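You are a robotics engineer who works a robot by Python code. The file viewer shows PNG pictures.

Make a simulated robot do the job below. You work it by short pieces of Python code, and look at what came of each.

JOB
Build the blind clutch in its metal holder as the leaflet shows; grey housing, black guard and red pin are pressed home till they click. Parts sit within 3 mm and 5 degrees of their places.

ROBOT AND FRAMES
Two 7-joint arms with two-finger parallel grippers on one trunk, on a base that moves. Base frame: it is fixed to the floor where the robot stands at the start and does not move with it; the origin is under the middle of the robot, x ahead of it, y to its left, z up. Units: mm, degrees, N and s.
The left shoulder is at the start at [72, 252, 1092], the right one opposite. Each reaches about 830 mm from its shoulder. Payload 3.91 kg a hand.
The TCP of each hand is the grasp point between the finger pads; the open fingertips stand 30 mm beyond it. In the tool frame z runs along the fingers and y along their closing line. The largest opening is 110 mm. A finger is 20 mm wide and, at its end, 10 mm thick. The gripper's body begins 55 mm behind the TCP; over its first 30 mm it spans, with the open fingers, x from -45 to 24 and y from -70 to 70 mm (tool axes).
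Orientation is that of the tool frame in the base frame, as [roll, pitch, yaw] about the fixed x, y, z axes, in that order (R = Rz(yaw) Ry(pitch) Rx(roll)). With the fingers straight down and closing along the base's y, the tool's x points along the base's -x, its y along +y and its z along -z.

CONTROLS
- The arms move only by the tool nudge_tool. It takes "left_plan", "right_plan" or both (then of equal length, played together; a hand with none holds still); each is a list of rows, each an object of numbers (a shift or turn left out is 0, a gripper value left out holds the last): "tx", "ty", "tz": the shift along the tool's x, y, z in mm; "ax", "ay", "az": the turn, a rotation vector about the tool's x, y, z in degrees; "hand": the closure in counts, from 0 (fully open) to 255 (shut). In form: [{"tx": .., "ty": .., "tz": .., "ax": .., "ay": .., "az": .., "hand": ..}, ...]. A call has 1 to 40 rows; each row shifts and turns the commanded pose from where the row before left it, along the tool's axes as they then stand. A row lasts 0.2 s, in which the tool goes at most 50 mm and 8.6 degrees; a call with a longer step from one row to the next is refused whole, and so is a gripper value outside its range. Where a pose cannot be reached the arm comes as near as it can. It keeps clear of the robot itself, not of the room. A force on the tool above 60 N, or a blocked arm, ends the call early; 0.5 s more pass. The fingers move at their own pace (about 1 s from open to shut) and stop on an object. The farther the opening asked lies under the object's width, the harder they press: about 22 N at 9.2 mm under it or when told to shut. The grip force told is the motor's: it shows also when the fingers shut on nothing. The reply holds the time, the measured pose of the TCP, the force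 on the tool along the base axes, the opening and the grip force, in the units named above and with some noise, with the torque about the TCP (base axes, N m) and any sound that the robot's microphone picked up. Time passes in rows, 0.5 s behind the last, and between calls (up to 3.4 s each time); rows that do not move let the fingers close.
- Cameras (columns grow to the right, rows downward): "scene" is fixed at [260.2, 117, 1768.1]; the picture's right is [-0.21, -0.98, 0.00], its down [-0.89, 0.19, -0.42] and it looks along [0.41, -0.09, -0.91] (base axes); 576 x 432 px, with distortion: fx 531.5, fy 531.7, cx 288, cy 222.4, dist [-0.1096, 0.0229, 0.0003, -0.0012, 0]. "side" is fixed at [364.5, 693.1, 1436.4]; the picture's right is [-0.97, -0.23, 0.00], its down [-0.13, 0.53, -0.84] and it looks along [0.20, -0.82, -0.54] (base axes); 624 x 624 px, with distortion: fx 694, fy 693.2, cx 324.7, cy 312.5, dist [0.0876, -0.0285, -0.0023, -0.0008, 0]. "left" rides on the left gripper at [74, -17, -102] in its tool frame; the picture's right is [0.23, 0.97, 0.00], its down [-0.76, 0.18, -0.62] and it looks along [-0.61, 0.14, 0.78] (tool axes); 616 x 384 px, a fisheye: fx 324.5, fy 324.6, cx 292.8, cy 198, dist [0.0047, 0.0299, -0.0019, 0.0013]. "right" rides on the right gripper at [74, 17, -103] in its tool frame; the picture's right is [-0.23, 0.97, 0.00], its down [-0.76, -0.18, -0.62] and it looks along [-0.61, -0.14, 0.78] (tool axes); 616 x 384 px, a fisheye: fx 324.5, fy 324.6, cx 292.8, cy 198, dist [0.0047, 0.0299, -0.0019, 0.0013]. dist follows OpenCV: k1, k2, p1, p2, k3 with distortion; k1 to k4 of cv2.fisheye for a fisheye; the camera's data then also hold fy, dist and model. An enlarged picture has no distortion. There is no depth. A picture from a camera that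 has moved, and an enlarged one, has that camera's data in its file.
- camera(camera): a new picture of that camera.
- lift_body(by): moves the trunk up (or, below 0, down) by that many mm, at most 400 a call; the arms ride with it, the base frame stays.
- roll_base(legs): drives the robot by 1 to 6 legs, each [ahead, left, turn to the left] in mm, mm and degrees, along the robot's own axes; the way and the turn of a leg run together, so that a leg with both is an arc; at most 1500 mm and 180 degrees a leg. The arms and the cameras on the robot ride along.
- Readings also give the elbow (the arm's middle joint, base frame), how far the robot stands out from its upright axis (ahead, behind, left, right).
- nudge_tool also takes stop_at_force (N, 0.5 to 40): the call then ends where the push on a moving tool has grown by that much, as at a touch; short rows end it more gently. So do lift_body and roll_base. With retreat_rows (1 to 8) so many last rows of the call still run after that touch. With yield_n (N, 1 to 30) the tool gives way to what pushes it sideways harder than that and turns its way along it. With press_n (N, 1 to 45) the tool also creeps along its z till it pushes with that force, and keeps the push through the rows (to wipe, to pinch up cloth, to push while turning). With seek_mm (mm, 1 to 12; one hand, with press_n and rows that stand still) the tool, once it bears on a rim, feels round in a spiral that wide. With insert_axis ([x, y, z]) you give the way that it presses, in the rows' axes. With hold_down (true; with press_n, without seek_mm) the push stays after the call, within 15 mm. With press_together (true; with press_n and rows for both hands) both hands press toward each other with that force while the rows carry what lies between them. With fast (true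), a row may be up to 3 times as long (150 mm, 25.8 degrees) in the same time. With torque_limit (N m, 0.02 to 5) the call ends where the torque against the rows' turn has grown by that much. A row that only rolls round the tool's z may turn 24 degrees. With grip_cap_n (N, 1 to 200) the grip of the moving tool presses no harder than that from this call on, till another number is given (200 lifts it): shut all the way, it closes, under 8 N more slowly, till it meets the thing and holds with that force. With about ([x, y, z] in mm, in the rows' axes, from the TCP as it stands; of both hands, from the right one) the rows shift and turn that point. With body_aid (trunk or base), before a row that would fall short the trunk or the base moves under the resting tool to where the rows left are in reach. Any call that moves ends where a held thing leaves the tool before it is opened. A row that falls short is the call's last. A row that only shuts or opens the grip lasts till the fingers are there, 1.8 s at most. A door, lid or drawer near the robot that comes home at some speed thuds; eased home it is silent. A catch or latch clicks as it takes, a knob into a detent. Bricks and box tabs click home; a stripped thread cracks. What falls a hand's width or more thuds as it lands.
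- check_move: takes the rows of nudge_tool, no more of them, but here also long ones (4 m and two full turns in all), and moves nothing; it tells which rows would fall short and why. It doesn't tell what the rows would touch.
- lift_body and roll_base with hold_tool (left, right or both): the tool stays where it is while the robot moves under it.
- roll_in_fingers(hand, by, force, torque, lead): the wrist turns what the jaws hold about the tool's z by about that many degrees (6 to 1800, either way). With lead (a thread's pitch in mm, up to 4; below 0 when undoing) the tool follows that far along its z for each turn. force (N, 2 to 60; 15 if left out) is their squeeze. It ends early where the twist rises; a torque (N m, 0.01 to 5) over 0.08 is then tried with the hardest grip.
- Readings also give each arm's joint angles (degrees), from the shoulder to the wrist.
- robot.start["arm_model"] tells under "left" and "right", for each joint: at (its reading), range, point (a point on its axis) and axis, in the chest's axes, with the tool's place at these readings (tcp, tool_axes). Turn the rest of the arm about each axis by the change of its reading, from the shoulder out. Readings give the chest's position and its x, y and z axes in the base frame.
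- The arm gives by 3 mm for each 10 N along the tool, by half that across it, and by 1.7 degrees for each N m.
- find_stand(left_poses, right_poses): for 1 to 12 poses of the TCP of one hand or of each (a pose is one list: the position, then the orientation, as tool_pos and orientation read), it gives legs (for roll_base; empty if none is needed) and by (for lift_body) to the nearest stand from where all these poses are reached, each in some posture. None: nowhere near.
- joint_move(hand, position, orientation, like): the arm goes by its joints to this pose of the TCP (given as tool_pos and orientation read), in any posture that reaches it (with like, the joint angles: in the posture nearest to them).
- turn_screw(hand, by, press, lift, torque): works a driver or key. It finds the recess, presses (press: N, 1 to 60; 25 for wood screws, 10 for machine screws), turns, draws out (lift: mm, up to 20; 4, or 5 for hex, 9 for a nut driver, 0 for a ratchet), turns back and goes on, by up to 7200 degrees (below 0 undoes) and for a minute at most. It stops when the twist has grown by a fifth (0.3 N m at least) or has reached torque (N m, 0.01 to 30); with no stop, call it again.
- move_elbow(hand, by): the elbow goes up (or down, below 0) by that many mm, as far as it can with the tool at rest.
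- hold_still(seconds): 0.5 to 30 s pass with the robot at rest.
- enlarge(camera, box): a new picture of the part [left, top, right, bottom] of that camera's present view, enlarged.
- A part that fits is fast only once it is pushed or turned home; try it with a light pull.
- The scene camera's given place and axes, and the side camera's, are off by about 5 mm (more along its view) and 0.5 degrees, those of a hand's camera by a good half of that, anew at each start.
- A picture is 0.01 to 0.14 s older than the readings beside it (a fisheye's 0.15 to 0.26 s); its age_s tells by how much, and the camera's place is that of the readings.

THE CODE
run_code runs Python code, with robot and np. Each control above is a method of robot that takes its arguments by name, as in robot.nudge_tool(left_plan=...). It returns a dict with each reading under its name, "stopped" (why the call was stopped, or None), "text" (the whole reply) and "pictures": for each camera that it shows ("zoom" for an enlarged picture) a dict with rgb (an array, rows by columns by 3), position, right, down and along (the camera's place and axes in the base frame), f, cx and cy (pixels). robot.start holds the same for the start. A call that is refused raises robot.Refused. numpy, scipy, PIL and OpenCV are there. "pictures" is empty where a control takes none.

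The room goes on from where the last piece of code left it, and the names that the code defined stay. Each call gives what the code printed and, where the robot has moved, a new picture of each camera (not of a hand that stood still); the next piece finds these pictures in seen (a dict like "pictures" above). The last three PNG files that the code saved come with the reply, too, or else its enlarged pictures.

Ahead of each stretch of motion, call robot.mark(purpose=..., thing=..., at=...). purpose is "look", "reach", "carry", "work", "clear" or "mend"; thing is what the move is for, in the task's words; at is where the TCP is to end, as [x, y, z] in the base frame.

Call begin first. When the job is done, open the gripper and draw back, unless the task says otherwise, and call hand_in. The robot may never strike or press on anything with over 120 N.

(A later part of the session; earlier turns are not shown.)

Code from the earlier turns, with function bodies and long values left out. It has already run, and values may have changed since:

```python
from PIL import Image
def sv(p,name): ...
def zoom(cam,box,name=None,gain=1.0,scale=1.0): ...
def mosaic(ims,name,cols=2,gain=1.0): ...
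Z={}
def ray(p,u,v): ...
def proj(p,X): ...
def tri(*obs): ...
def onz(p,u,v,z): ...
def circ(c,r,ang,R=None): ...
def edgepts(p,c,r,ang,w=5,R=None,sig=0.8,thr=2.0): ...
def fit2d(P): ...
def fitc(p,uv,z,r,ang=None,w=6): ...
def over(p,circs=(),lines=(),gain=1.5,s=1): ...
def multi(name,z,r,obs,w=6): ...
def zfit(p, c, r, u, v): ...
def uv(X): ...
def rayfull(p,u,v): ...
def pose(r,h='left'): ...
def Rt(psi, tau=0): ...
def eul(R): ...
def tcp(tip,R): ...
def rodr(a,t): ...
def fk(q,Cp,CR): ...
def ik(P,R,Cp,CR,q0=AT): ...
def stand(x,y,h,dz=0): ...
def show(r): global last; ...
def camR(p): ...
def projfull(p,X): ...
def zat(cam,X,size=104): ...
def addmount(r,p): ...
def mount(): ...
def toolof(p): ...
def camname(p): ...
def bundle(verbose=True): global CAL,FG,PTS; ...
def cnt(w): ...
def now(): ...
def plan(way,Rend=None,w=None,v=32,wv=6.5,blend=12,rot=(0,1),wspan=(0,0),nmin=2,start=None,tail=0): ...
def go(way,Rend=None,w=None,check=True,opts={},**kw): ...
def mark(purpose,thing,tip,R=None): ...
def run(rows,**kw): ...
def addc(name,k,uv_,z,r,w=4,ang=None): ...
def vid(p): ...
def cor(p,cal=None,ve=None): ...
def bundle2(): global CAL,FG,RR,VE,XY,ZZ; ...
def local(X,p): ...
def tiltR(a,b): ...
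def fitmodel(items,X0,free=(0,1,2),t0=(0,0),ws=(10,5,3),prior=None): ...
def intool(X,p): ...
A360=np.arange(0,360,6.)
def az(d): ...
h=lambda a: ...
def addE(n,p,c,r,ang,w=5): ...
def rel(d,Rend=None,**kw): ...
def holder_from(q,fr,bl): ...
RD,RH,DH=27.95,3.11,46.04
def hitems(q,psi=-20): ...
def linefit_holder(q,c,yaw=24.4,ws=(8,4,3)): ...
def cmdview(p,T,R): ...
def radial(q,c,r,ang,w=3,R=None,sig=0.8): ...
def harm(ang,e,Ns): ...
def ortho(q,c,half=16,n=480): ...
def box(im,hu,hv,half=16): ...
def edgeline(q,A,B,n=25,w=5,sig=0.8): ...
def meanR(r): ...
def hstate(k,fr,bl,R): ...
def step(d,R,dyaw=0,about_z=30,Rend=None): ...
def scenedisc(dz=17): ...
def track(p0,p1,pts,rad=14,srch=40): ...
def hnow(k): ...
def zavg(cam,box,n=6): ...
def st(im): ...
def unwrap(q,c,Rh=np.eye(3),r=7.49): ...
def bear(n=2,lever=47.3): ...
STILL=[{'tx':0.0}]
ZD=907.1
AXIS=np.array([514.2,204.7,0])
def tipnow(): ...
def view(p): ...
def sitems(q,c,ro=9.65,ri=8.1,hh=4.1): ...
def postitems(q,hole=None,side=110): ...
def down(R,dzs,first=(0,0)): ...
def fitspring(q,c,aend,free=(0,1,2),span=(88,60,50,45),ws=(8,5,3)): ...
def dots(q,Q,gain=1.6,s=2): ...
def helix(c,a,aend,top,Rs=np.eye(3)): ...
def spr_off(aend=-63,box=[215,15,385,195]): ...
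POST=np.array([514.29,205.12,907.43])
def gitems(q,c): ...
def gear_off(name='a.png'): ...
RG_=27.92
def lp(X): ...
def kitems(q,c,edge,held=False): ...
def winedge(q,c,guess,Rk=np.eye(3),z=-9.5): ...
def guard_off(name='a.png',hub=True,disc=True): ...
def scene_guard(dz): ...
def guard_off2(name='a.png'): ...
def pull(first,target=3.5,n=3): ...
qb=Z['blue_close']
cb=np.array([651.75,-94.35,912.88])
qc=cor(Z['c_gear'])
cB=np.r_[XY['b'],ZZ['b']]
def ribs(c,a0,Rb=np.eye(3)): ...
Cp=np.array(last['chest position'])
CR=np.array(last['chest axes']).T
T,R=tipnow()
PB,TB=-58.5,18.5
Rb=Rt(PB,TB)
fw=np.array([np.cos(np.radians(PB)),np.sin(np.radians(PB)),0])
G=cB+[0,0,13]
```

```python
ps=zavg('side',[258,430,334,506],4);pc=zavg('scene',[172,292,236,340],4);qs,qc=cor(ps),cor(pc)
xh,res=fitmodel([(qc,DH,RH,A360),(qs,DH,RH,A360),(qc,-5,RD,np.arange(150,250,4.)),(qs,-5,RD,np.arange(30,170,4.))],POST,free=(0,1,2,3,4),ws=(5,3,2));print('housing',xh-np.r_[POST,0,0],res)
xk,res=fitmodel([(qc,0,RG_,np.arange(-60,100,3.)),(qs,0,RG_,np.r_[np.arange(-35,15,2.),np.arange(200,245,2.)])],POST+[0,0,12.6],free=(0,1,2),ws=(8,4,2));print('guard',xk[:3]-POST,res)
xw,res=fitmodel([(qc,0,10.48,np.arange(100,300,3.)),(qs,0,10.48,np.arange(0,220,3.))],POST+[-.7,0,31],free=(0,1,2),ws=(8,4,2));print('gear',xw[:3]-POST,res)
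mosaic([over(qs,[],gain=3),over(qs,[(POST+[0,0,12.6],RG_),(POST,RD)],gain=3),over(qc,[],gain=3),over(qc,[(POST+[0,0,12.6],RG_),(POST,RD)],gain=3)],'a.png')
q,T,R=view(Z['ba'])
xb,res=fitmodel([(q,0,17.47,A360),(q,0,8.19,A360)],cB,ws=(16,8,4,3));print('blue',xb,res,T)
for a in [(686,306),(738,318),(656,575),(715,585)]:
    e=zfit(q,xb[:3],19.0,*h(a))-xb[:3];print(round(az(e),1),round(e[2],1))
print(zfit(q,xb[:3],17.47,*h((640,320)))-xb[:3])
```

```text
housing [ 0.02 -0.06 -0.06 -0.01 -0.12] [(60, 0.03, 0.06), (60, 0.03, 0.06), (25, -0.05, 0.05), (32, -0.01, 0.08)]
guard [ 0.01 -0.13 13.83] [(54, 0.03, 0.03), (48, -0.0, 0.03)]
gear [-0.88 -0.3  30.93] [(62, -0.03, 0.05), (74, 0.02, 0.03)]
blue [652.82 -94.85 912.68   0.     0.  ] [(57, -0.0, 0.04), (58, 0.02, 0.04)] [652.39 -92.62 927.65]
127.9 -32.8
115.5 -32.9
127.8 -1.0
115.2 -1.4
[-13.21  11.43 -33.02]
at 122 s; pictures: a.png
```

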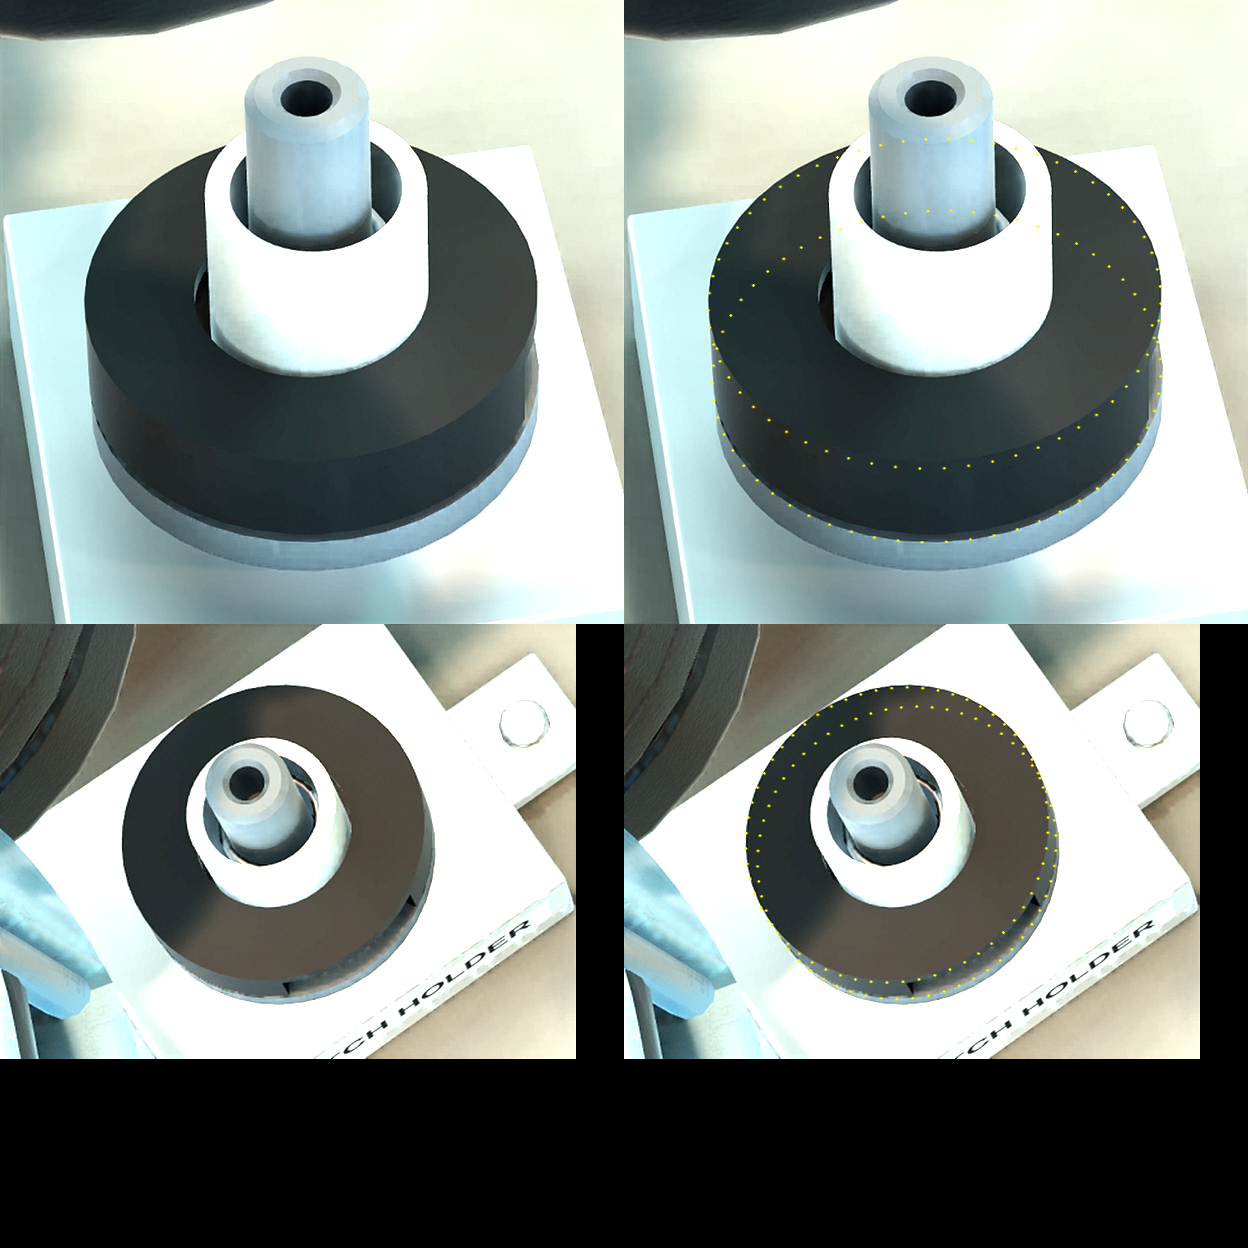

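```python
T,R=tipnow();Rk=Rt(-5)
G=np.r_[AXIS[:2],ZD+13.8+8]
mark("mend","black guard",G)
r=go([T+[0,0,25]-12*fw,np.r_[G[:2]+(T-G)[:2]*0.2,975],np.r_[G[:2],975],G],Rk,w=70,wspan=(0.2,1),start=(T,R),v=36,blend=13,tail=4,rot=(0.2,0.8))
def postfit(name='a.png',box=[205,55,380,230]):
    q,T,R=view(zavg('left',box,2));a0=az(np.r_[AXIS[:2],ZD]-q['position'])
    xp,res=fitmodel([(q,DH,RH,A360),(q,-5,RD,a0+180+np.arange(-55,56,3.))],np.r_[AXIS[:2],ZD],ws=(14,6,3));print('post',xp[:3],res,'in tool',R.T@(xp[:3]-T))
    xh,res=fitmodel([(q,0,13.49,a0+np.r_[np.arange(-95,-45,3.),np.arange(45,96,3.)]),(q,0,10.48,a0+np.arange(60,301,4.))],xp[:3]+[-.4,0,31],free=(0,1),ws=(8,4,3));print('hub-post',xh[:3]-xp[:3],res)
    Image.fromarray(over(q,[(xp[:3]-[0,0,5],RD),(xp[:3]+[0,0,DH],RH),(xp[:3]+[0,0,12.6],RG_)],s=2,gain=2.5)).save(name)
    return xp[:3],T,R,q
xp,T,R,q=postfit()
```

```text
check: 23 rows; every row is in reach
stopped: None | t 126.3 | tcp [513.5, 204.7, 958.5] [180.0, 0.2, 175.0] | tip [513.6  204.69 928.5 ] | F [-0.1, 0.1, 0.3] [0.0, 0.02, -0.02] | w 70.0 0.0 | q [119.2, 76.4, -78.5, 129.4, -83.5, 98.3, -111.5]
  >> left joints allow a turn about the tool's z of: [60.0, -280.0]
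   tip(cam) [514.37 206.59 929.62] [179.96   0.11 175.03]
post [515.17 205.17 907.03] [(60, 0.03, 0.03), (36, -0.01, 0.03)] in tool [-1.16 -0.38 22.03]
hub-post [-0.75 -0.22 31.  ] [(34, 0.04, 0.04), (61, 0.04, 0.04)]
at 126 s; pictures: scene, left, side, a.png
```

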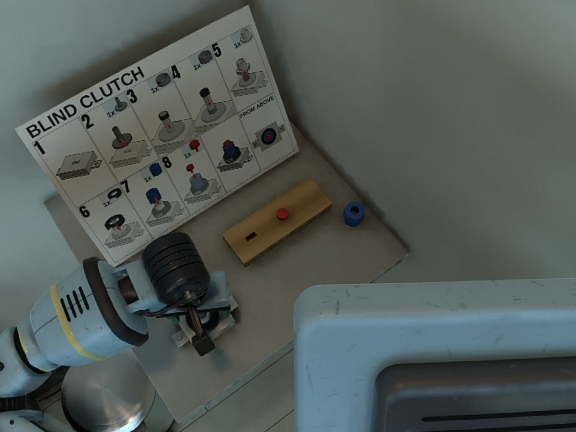

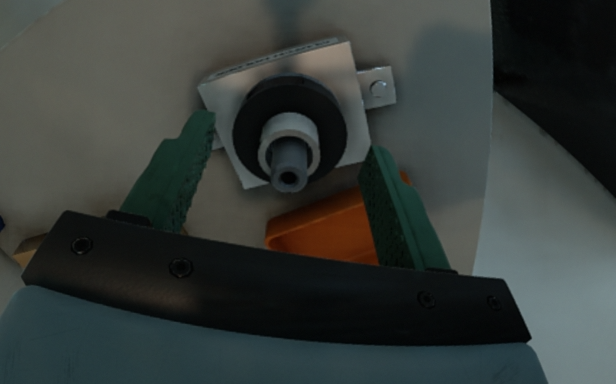

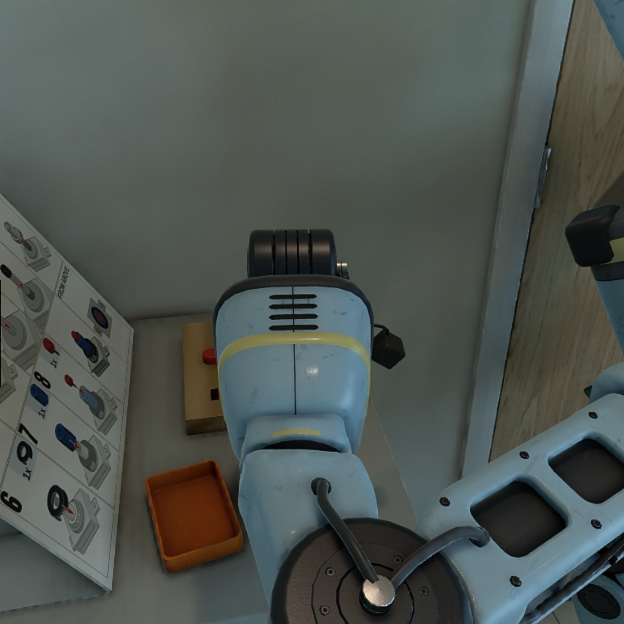

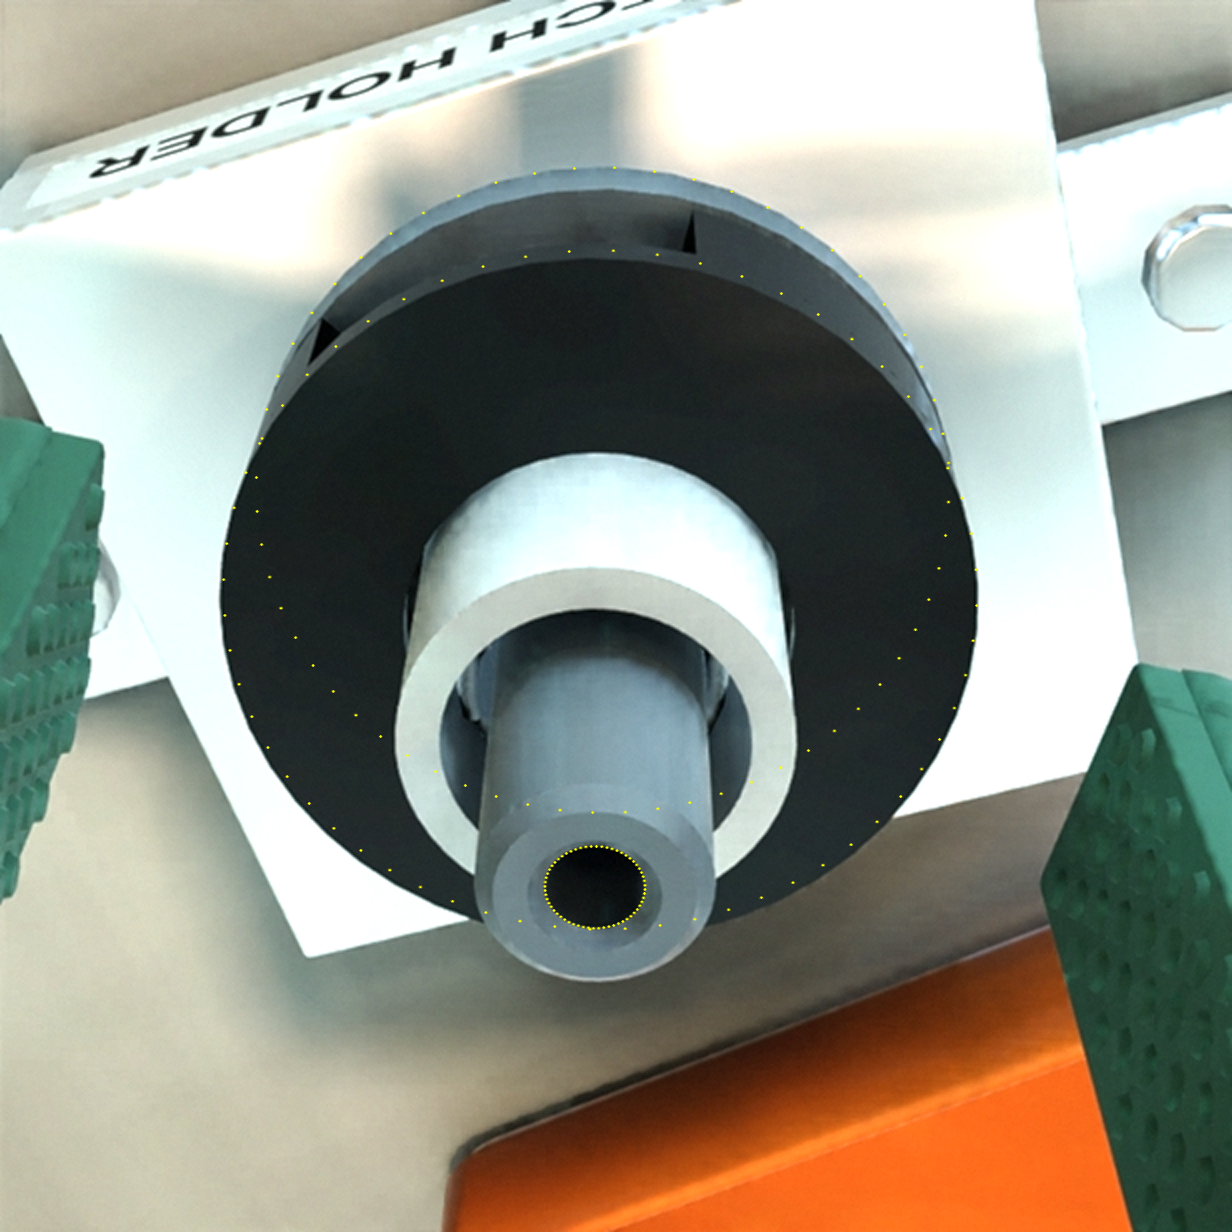

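```python
G=xp+[0,-0.1,3.7]-R@[-0.2,-0.12,0]
mark("mend","black guard",G)
r=run(plan([G+[0,0,10],G],Rt(-5),v=8,blend=4,start=(T,R))+[{'hand':255}]+STILL*2)
xp,T,R,q=postfit()
def guardfit(q,c):
    a0=az(np.array(c)-q['position']);it=[(q,0,RG_,a0+np.r_[np.arange(-62,-28,2.),np.arange(28,50,2.),np.arange(140,221,3.)])]
    return fitmodel(it,c,ws=(5,4,3))
xk,res=guardfit(q,xp+[0,0,13.8]);KP=R.T@(xk[:3]-T);print('guard-post',xk[:3]-xp,res,KP)
mark("mend","black guard",G+[0,0,8])
r=run([step([0,0,1],R),step([0,0,1.5],R),step([0.3,0.1,2],R),step([0.3,0.1,2],R),step([0.2,0.05,1.5],R)]+STILL*3,stop_at_force=3.5)
xp,T,R,q=postfit('b.png');xk,res=guardfit(q,T+R@KP);print('guard-post',xk[:3]-xp,res,R.T@(xk[:3]-T))
```

```text
stopped: None | t 128.3 | tcp [514.8, 204.8, 941.1] [180.0, 0.2, 175.0] | tip [514.9  204.79 911.1 ] | F [0.2, -0.5, 0.2] [0.02, 0.02, 0.0] | w 55.4 21.5 | q [116.8, 76.5, -79.5, 129.6, -86.1, 96.1, -111.7]
  >> left joints allow a turn about the tool's z of: [60.0, -280.0]
   tip(cam) [515.27 205.62 911.21] [179.98   0.1  174.92]
post [514.64 205.31 907.32] [(59, 0.03, 0.03), (37, -0.0, 0.03)] in tool [0.47 0.06 3.83]
hub-post [-0.76 -0.22 31.  ] [(34, 0.03, 0.03), (61, 0.03, 0.04)]
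guard-post [ 0.16 -0.2  13.83] [(55, 0.0, 0.0)] [  0.25  -0.12 -10.  ]
stopped: None | t 130.1 | tcp [516.8, 204.0, 948.8] [180.0, 0.2, 175.0] | tip [516.9  203.99 918.8 ] | F [-0.6, 0.1, 0.0] [0.02, -0.04, -0.02] | w 55.4 22.4 | q [119.7, 76.4, -81.4, 129.3, -85.0, 96.4, -111.8]
  >> left joints allow a turn about the tool's z of: [60.0, -280.0]
   tip(cam) [514.84 204.38 918.61] [179.91   0.09 175.  ]
post [514.91 204.36 907.45] [(60, 0.03, 0.03), (37, -0.0, 0.03)] in tool [ 1.    0.09 11.25]
hub-post [-0.76 -0.22 31.  ] [(34, 0.04, 0.04), (61, 0.03, 0.03)]
guard-post [ 0.66 -0.28 21.28] [(55, -0.0, 0.03)] [  0.27  -0.12 -10.02]
at 130 s; pictures: scene, left, side, a.png, b.png
```

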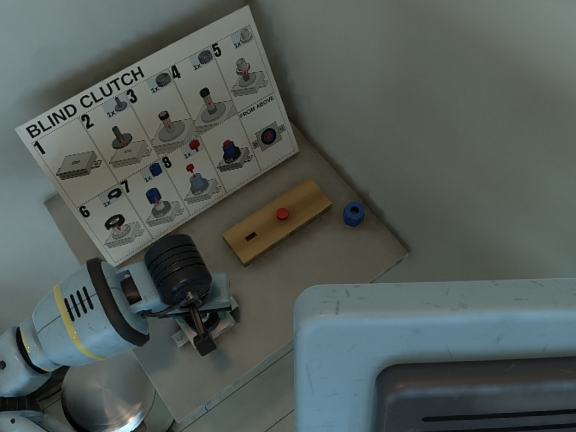

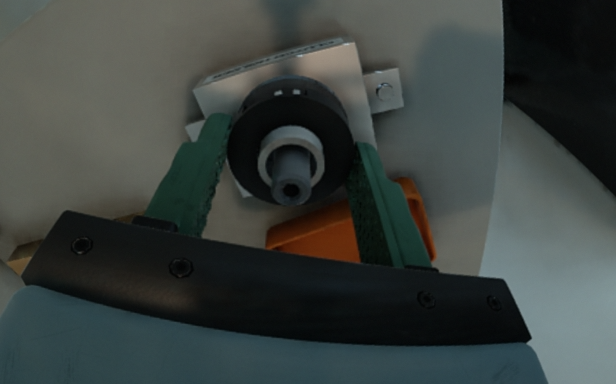

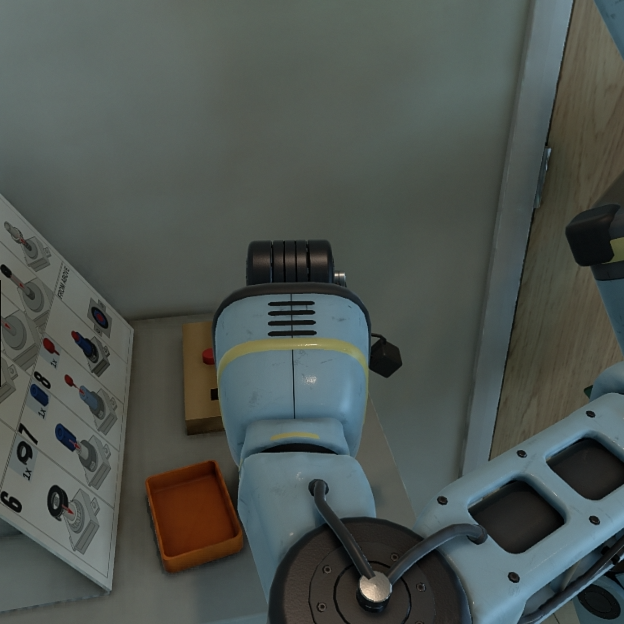

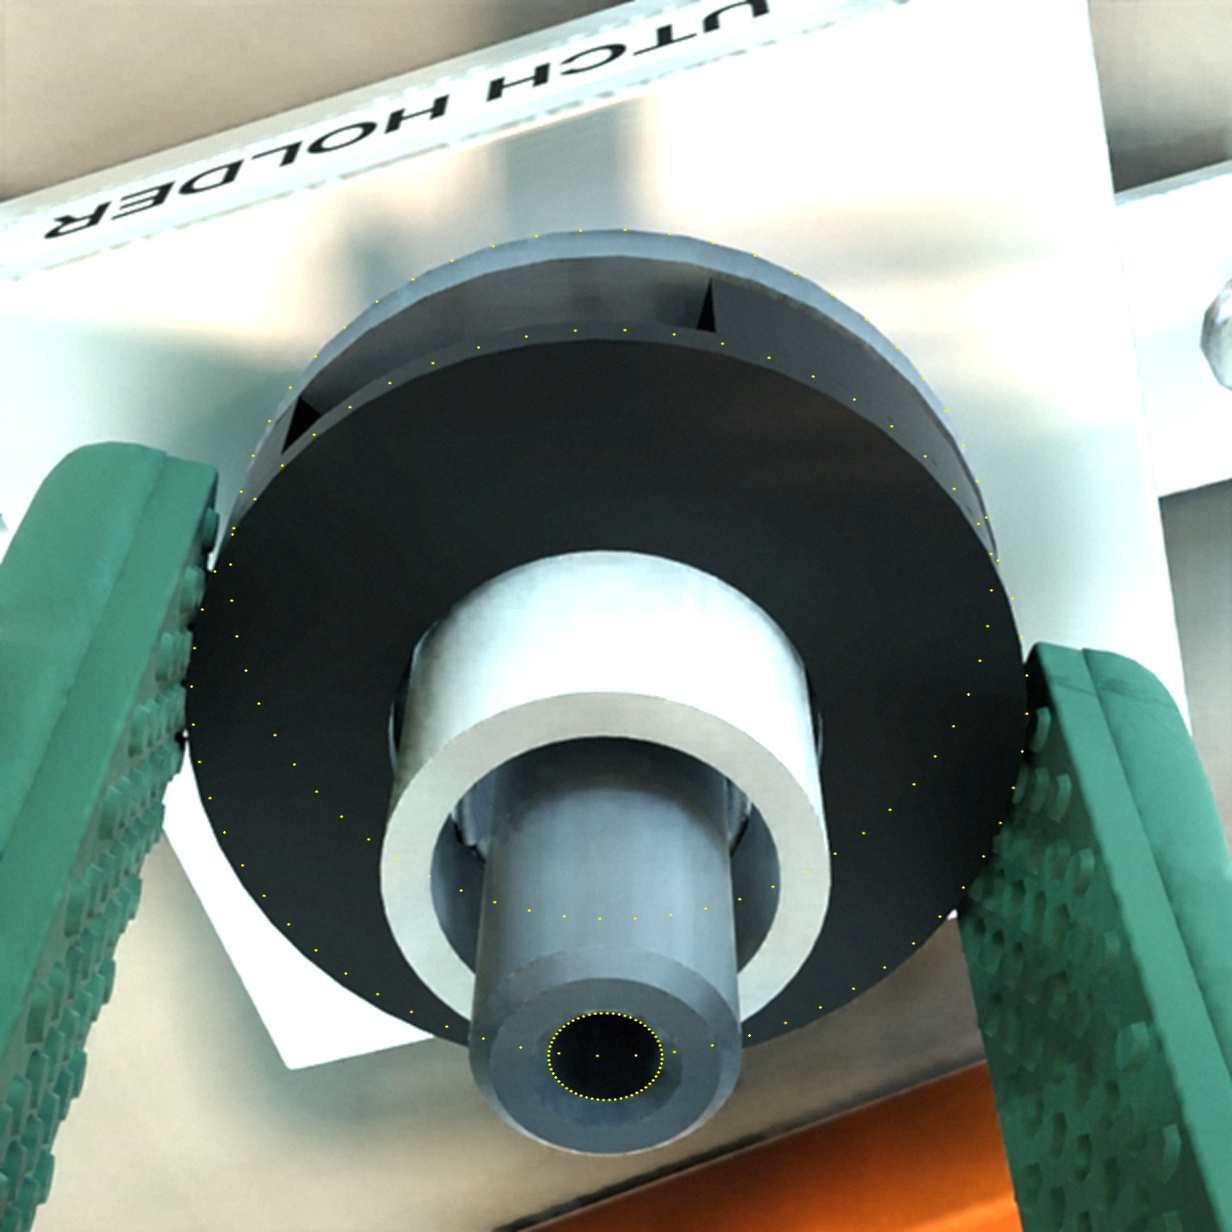

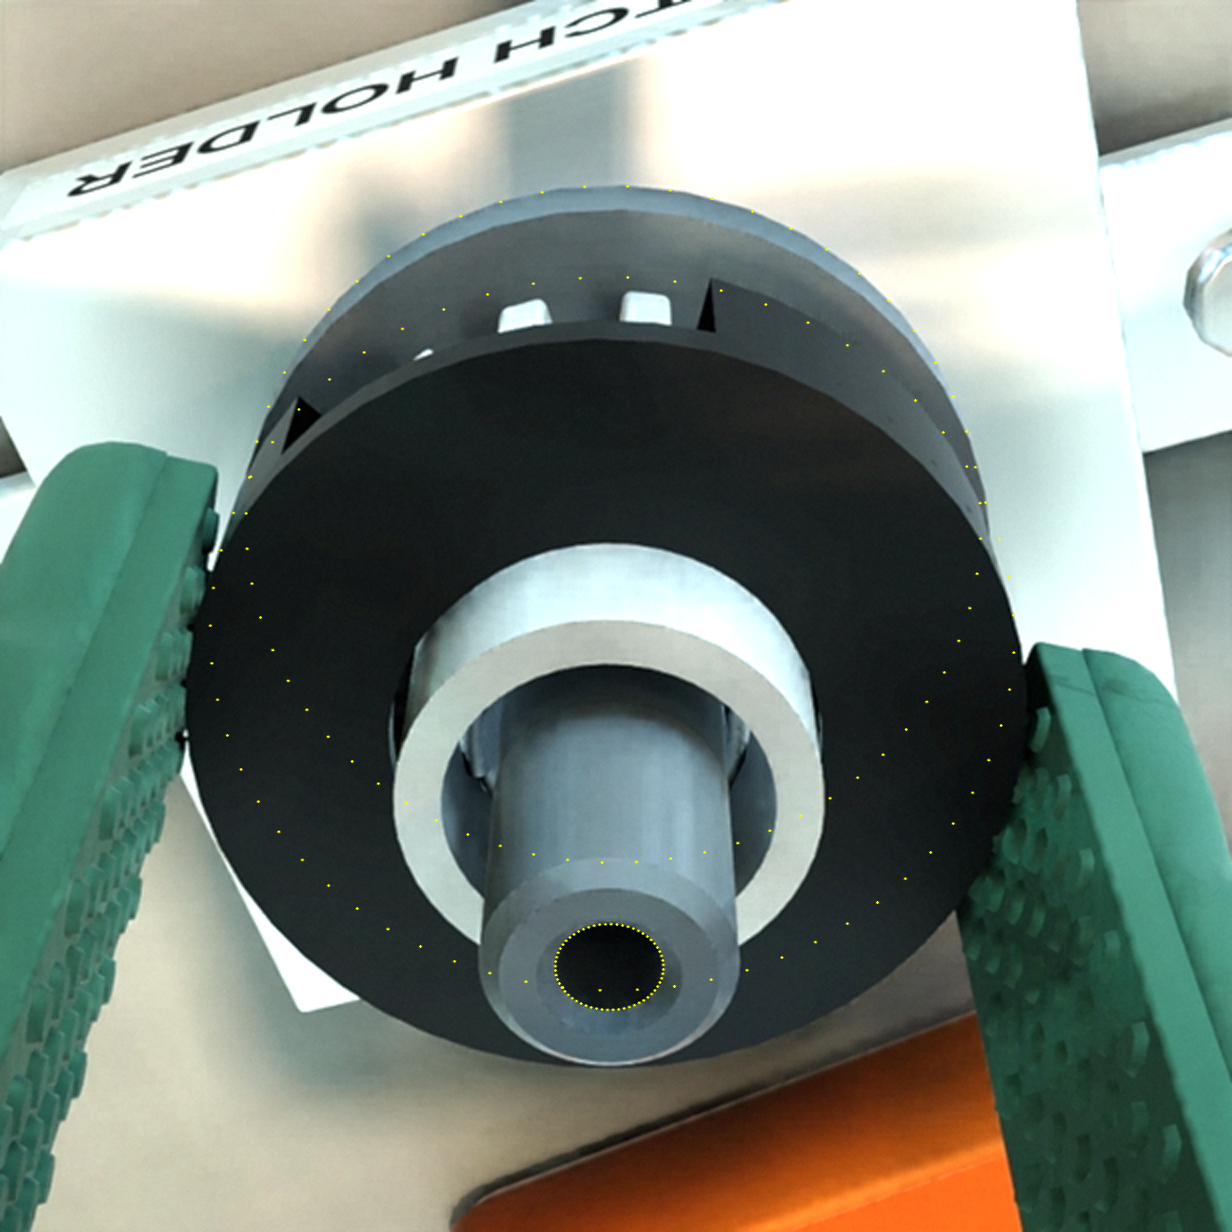

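```python
mark("work","black guard",[514.6,204.8,909.6])
r=run(down(R,[1.5,2.5,2,0.8],(-0.75,0.35))+STILL*3)
xp,T,R,q=postfit();d=xp+[0,0,12.6]-(T+R@KP);print(d)
r=run([step([d[0]*.8,d[1]*.8,-0.5],R)]+STILL*9,press_n=14)
r=robot.hold_still(seconds=0.6);show(r)
xp,T,R,q=postfit();xk,res=guardfit(q,T+R@KP);print('guard-post',xk[:3]-xp,res,R.T@(xk[:3]-T))
```

```text
stopped: None | t 131.6 | tcp [515.3, 203.9, 940.9] [180.0, 0.2, 175.0] | tip [515.4  203.89 910.9 ] | F [-0.4, 0.9, -0.3] [0.0, -0.03, 0.0] | w 55.4 22.1 | q [118.9, 76.6, -81.8, 129.6, -85.9, 95.6, -111.7]
  >> left joints allow a turn about the tool's z of: [60.0, -280.0]
   tip(cam) [514.5  205.47 911.79] [179.96   0.15 174.95]
post [514.82 204.94 906.8 ] [(60, 0.03, 0.03), (37, -0.01, 0.03)] in tool [0.17 0.25 4.54]
hub-post [-0.75 -0.23 31.  ] [(34, 0.04, 0.04), (61, 0.03, 0.03)]
[ 0.17  0.36 -1.94]
stopped: None | t 133.8 | tcp [515.5, 204.2, 939.0] [180.0, 0.4, 175.0] | tip [515.71 204.18 909.  ] | F [-1.4, 1.9, 14.3] [-0.01, 0.05, -0.01] | w 55.4 22.0 | q [118.4, 76.8, -81.7, 129.6, -86.3, 95.2, -111.9]
  >> left joints allow a turn about the tool's z of: [60.0, -280.0]
  >> heard: snap
   tip(cam) [515.26 205.82 909.89] [180.     0.32 174.99]
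stopped: None | t 134.4 | tcp [515.5, 204.2, 939.0] [-179.9, 0.4, 175.0] | tip [515.7  204.13 909.  ] | F [-0.7, 0.5, 14.7] [-0.05, 0.03, 0.01] | w 55.4 21.9 | q [118.4, 76.8, -81.7, 129.6, -86.3, 95.2, -111.9]
post [515.18 204.85 906.73] [(60, 0.03, 0.03), (36, 0.0, 0.03)] in tool [ 0.31 -0.14  2.76]
hub-post [-0.76 -0.21 31.  ] [(34, 0.06, 0.06), (61, 0.06, 0.06)]
guard-post [-0.1   0.06 12.78] [(55, 0.0, 0.02)] [  0.33  -0.1  -10.02]
at 134 s; pictures: scene, left, side, a.png
```

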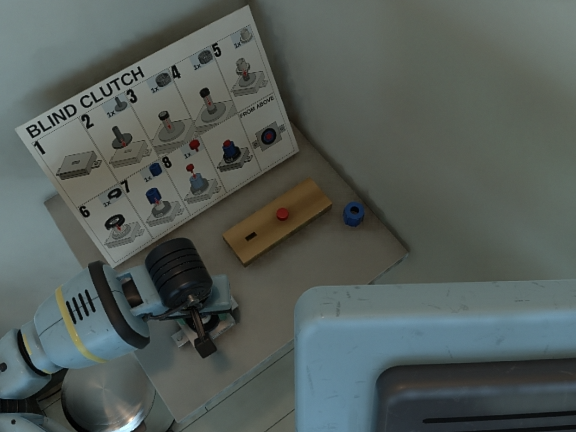

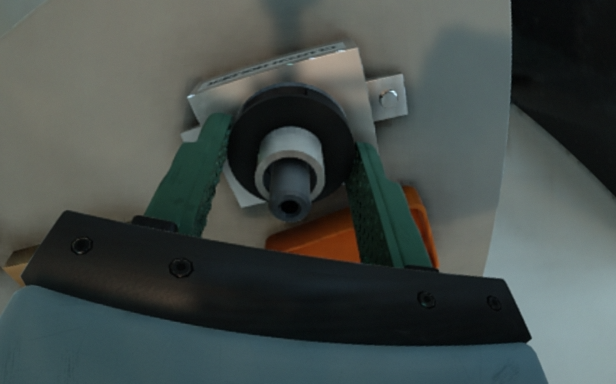

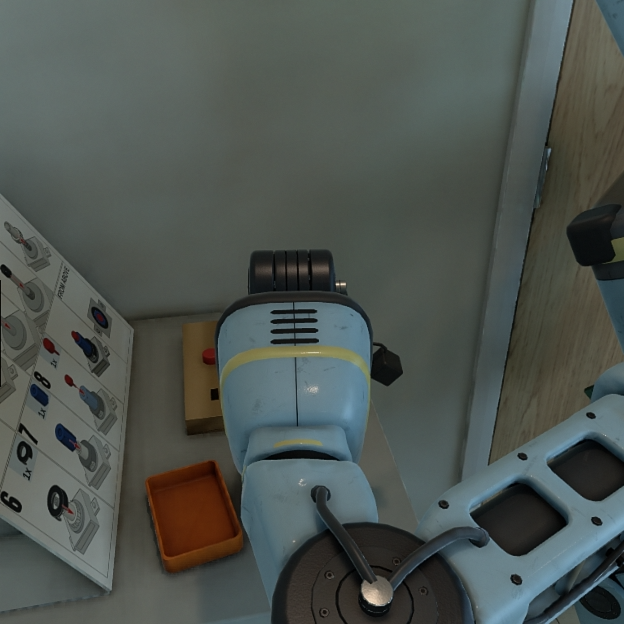

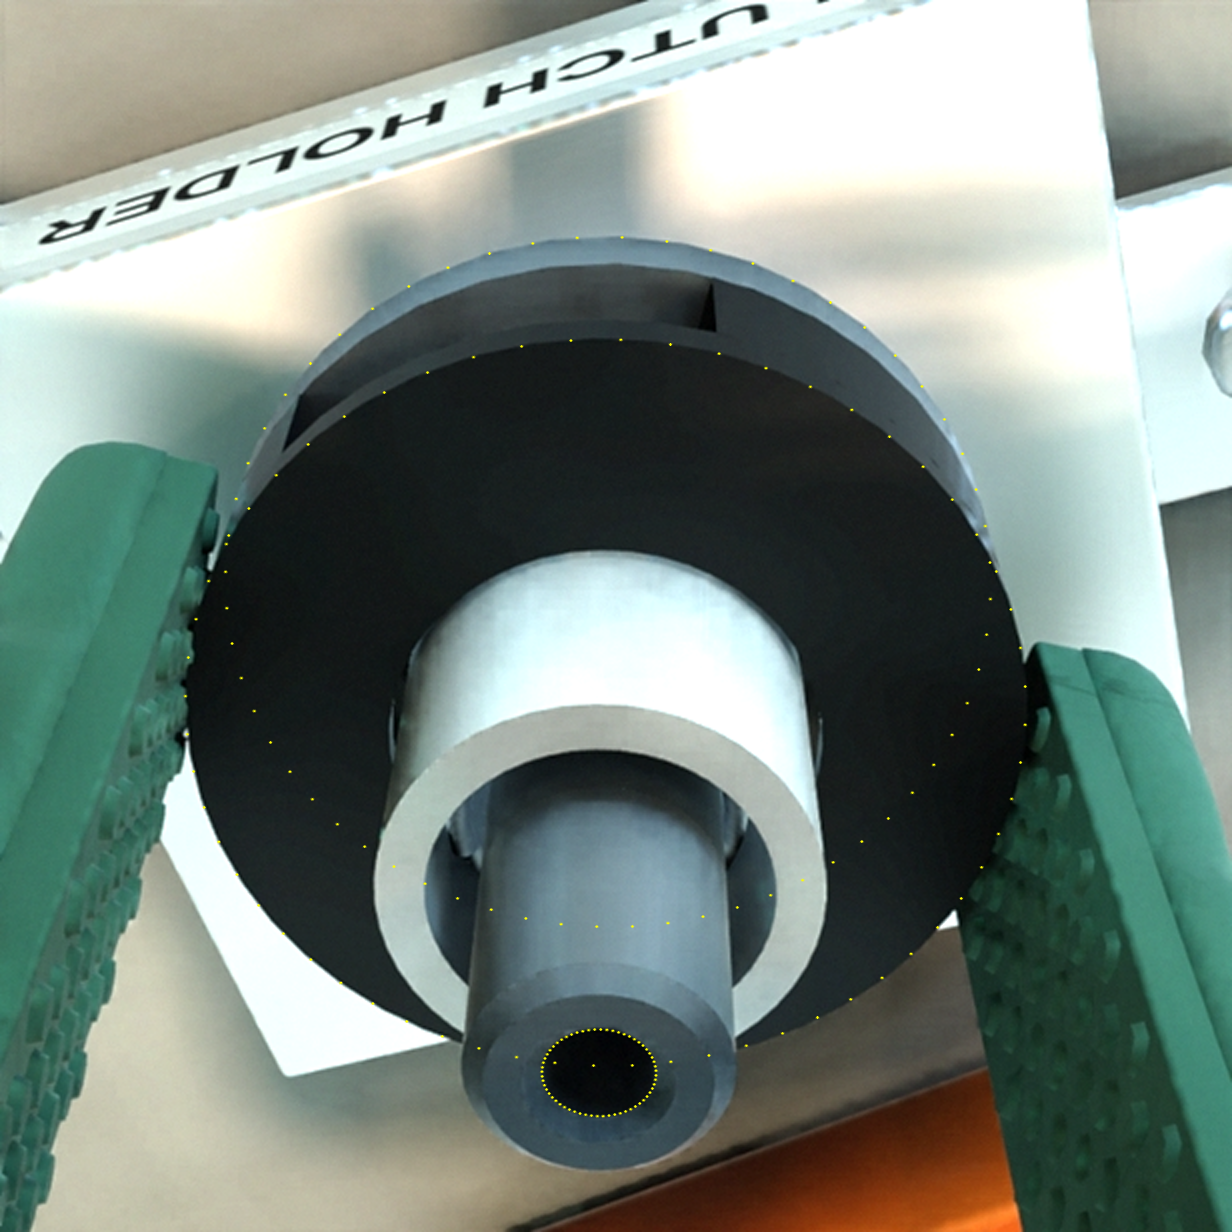

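```python
def pull(first,target=2.6,n=5):
    R=meanR(last);dz=first
    for i in range(n):
        r=run([step([0,0,dz/2],R)]*2+STILL*4);F=r['left_ft_force'][2]
        if 'pop' in r['text']: return False
        if F<-1.3: return True
        dz=float(np.clip((F+target)/4.3,0.35,3))
    return False
mark("work","black guard",[514.6,204.8,910])
ok=pull(4.5);print(ok)
if ok:
    T,R=tipnow();mark("clear","black guard",T+[0,0,55])
    r=run([{'hand':cnt(66)}]+STILL)
    xp,T,R,q=postfit();xk,res=guardfit(q,xp+[0,0,12.8]);print('guard-post',xk[:3]-xp,res)
```

```text
stopped: None | t 135.7 | tcp [515.6, 204.2, 939.0] [-179.9, 0.1, 175.0] | tip [515.65 204.14 909.  ] | F [-3.2, 1.5, 2.2] [-0.13, 0.05, 0.04] | w 55.4 22.1 | q [118.3, 76.7, -81.6, 129.5, -86.1, 95.3, -111.9]
  >> left joints allow a turn about the tool's z of: [60.0, -280.0]
   tip(cam) [514.84 205.39 909.45] [-179.77    0.11  174.96]
stopped: None | t 137.0 | tcp [515.6, 204.2, 939.0] [-179.9, 0.1, 175.0] | tip [515.65 204.14 909.  ] | F [-2.2, 1.1, 3.5] [-0.16, 0.05, 0.02] | w 55.4 21.2 | q [118.3, 76.8, -81.6, 129.5, -86.0, 95.2, -112.0]
  >> left joints allow a turn about the tool's z of: [60.0, -280.0]
   tip(cam) [514.86 205.37 909.49] [-179.69    0.08  174.94]
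stopped: None | t 138.3 | tcp [515.7, 204.3, 939.0] [-179.8, 0.1, 175.0] | tip [515.74 204.19 909.  ] | F [-1.9, 0.9, -2.1] [-0.25, 0.02, 0.04] | w 55.4 21.8 | q [118.2, 76.8, -81.5, 129.5, -85.9, 95.2, -112.1]
  >> left joints allow a turn about the tool's z of: [60.0, -280.0]
   tip(cam) [514.98 205.08 910.72] [-179.57    0.06  174.92]
True
stopped: None | t 139.3 | tcp [516.1, 202.4, 940.9] [-180.0, 0.1, 175.0] | tip [516.15 202.4  910.9 ] | F [-0.5, -0.7, 0.7] [0.0, -0.01, -0.02] | w 66.3 0.0 | q [118.4, 76.5, -81.5, 129.3, -85.9, 95.6, -111.9]
  >> left joints allow a turn about the tool's z of: [60.0, -280.0]
   tip(cam) [516.8  205.35 909.87] [-180.      0.07  174.91]
post [515.04 204.35 906.46] [(60, 0.03, 0.03), (37, -0.01, 0.04)] in tool [1.48 0.35 3.92]
hub-post [-0.77 -0.22 31.  ] [(34, 0.04, 0.04), (60, 0.03, 0.03)]
guard-post [-0.03  0.06 12.67] [(55, -0.0, 0.03)]
at 139 s; pictures: scene, left, side, a.png
```

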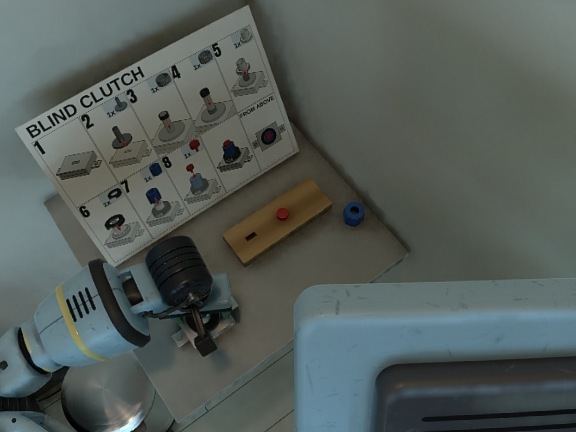

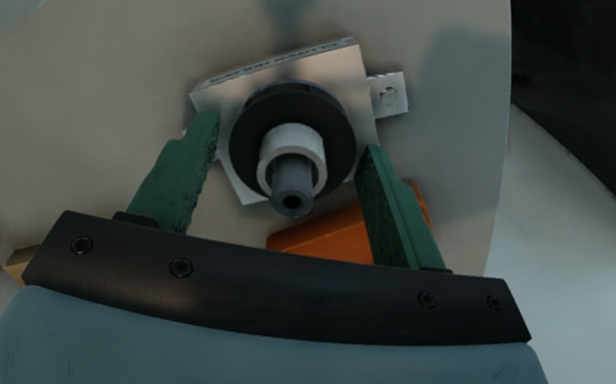

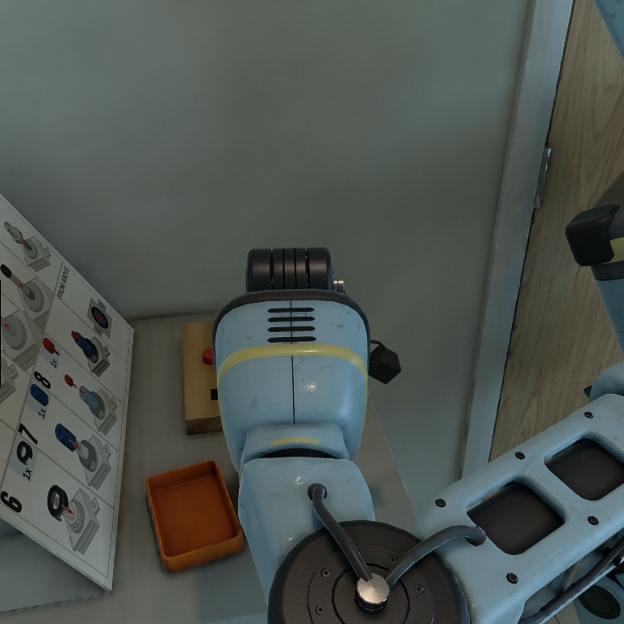

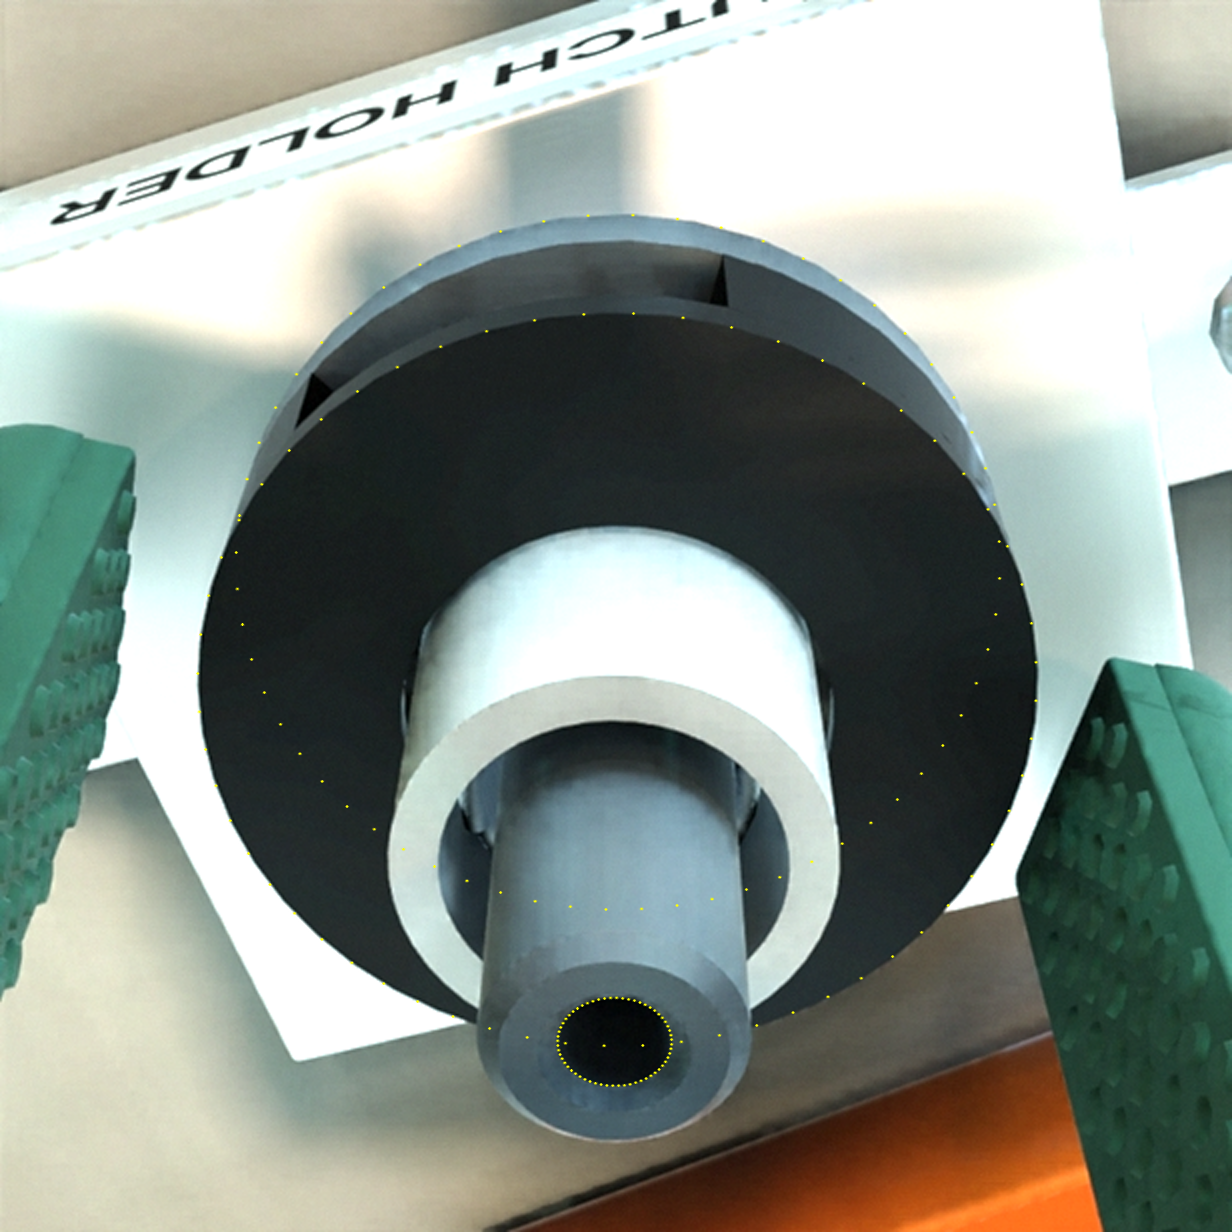

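```python
T,R=tipnow()
G=cB+[0,0,12]+1.5*fw
mark("reach","blue drum",G,Rb)
r=go([T+[0,0,66],np.r_[G[:2]-30*fw[:2],958],G],Rb,w=48,wspan=(0.25,1),start=(T,R),v=36,wv=7,blend=14,tail=4,rot=(0.1,0.8))
q,T,R=view(zoom('left',[205,25,375,195]))
xb,res=fitmodel([(q,0,17.47,A360),(q,0,8.19,A360)],cB+[.6,-1.2,-.5],ws=(20,10,4,3));print('blue',xb,res,T)
def checkstack(name='b.png'):
    qs,qc=cor(zavg('side',[258,430,334,506],2)),cor(zavg('scene',[172,292,236,340],2))
    xk,res=fitmodel([(qc,0,RG_,np.arange(-60,100,3.)),(qs,0,RG_,np.r_[np.arange(-25,15,2.),np.arange(200,238,2.)])],POST+[0,0,12.6],free=(0,1,2),ws=(8,4,2));print('guard',xk[:3]-POST,res)
    xh,res=fitmodel([(qc,-5,RD,np.arange(150,250,4.)),(qs,-5,RD,np.arange(30,170,4.))],POST,ws=(5,3,2));print('housing',xh[:3]-POST,res)
    mosaic([over(qs,[],gain=2.2),over(qc,[],gain=2.2)],name);return qs,qc
qs,qc=checkstack()
Image.fromarray(over(q,[(xb[:3],17.47),(xb[:3],8.19)],gain=2)).save('a.png')
```

```text
check: 20 rows; every row is in reach
stopped: None | t 143.4 | tcp [645.8, -85.2, 954.4] [-179.7, 18.8, 121.8] | tip [650.76 -93.5  926.  ] | F [0.2, 0.1, 1.0] [-0.02, 0.02, 0.02] | w 48.4 0.1 | q [117.6, 30.6, -80.4, 88.7, -98.2, 80.7, -160.4]
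  >> left joints allow a turn about the tool's z of: [10.0, -350.0]
   tip(cam) [650.51 -91.06 926.22] [-179.79   18.59  121.61]
blue [652.17 -93.69 913.77   0.     0.  ] [(57, -0.03, 0.05), (60, 0.01, 0.04)] [650.64 -92.28 926.11]
guard [-0.15 -0.05 12.66] [(54, 0.03, 0.03), (39, -0.0, 0.03)]
housing [-0.11  0.03  0.09] [(25, -0.09, 0.09), (35, 0.02, 0.04)]
at 143 s; pictures: scene, left, side, b.png, a.png
```

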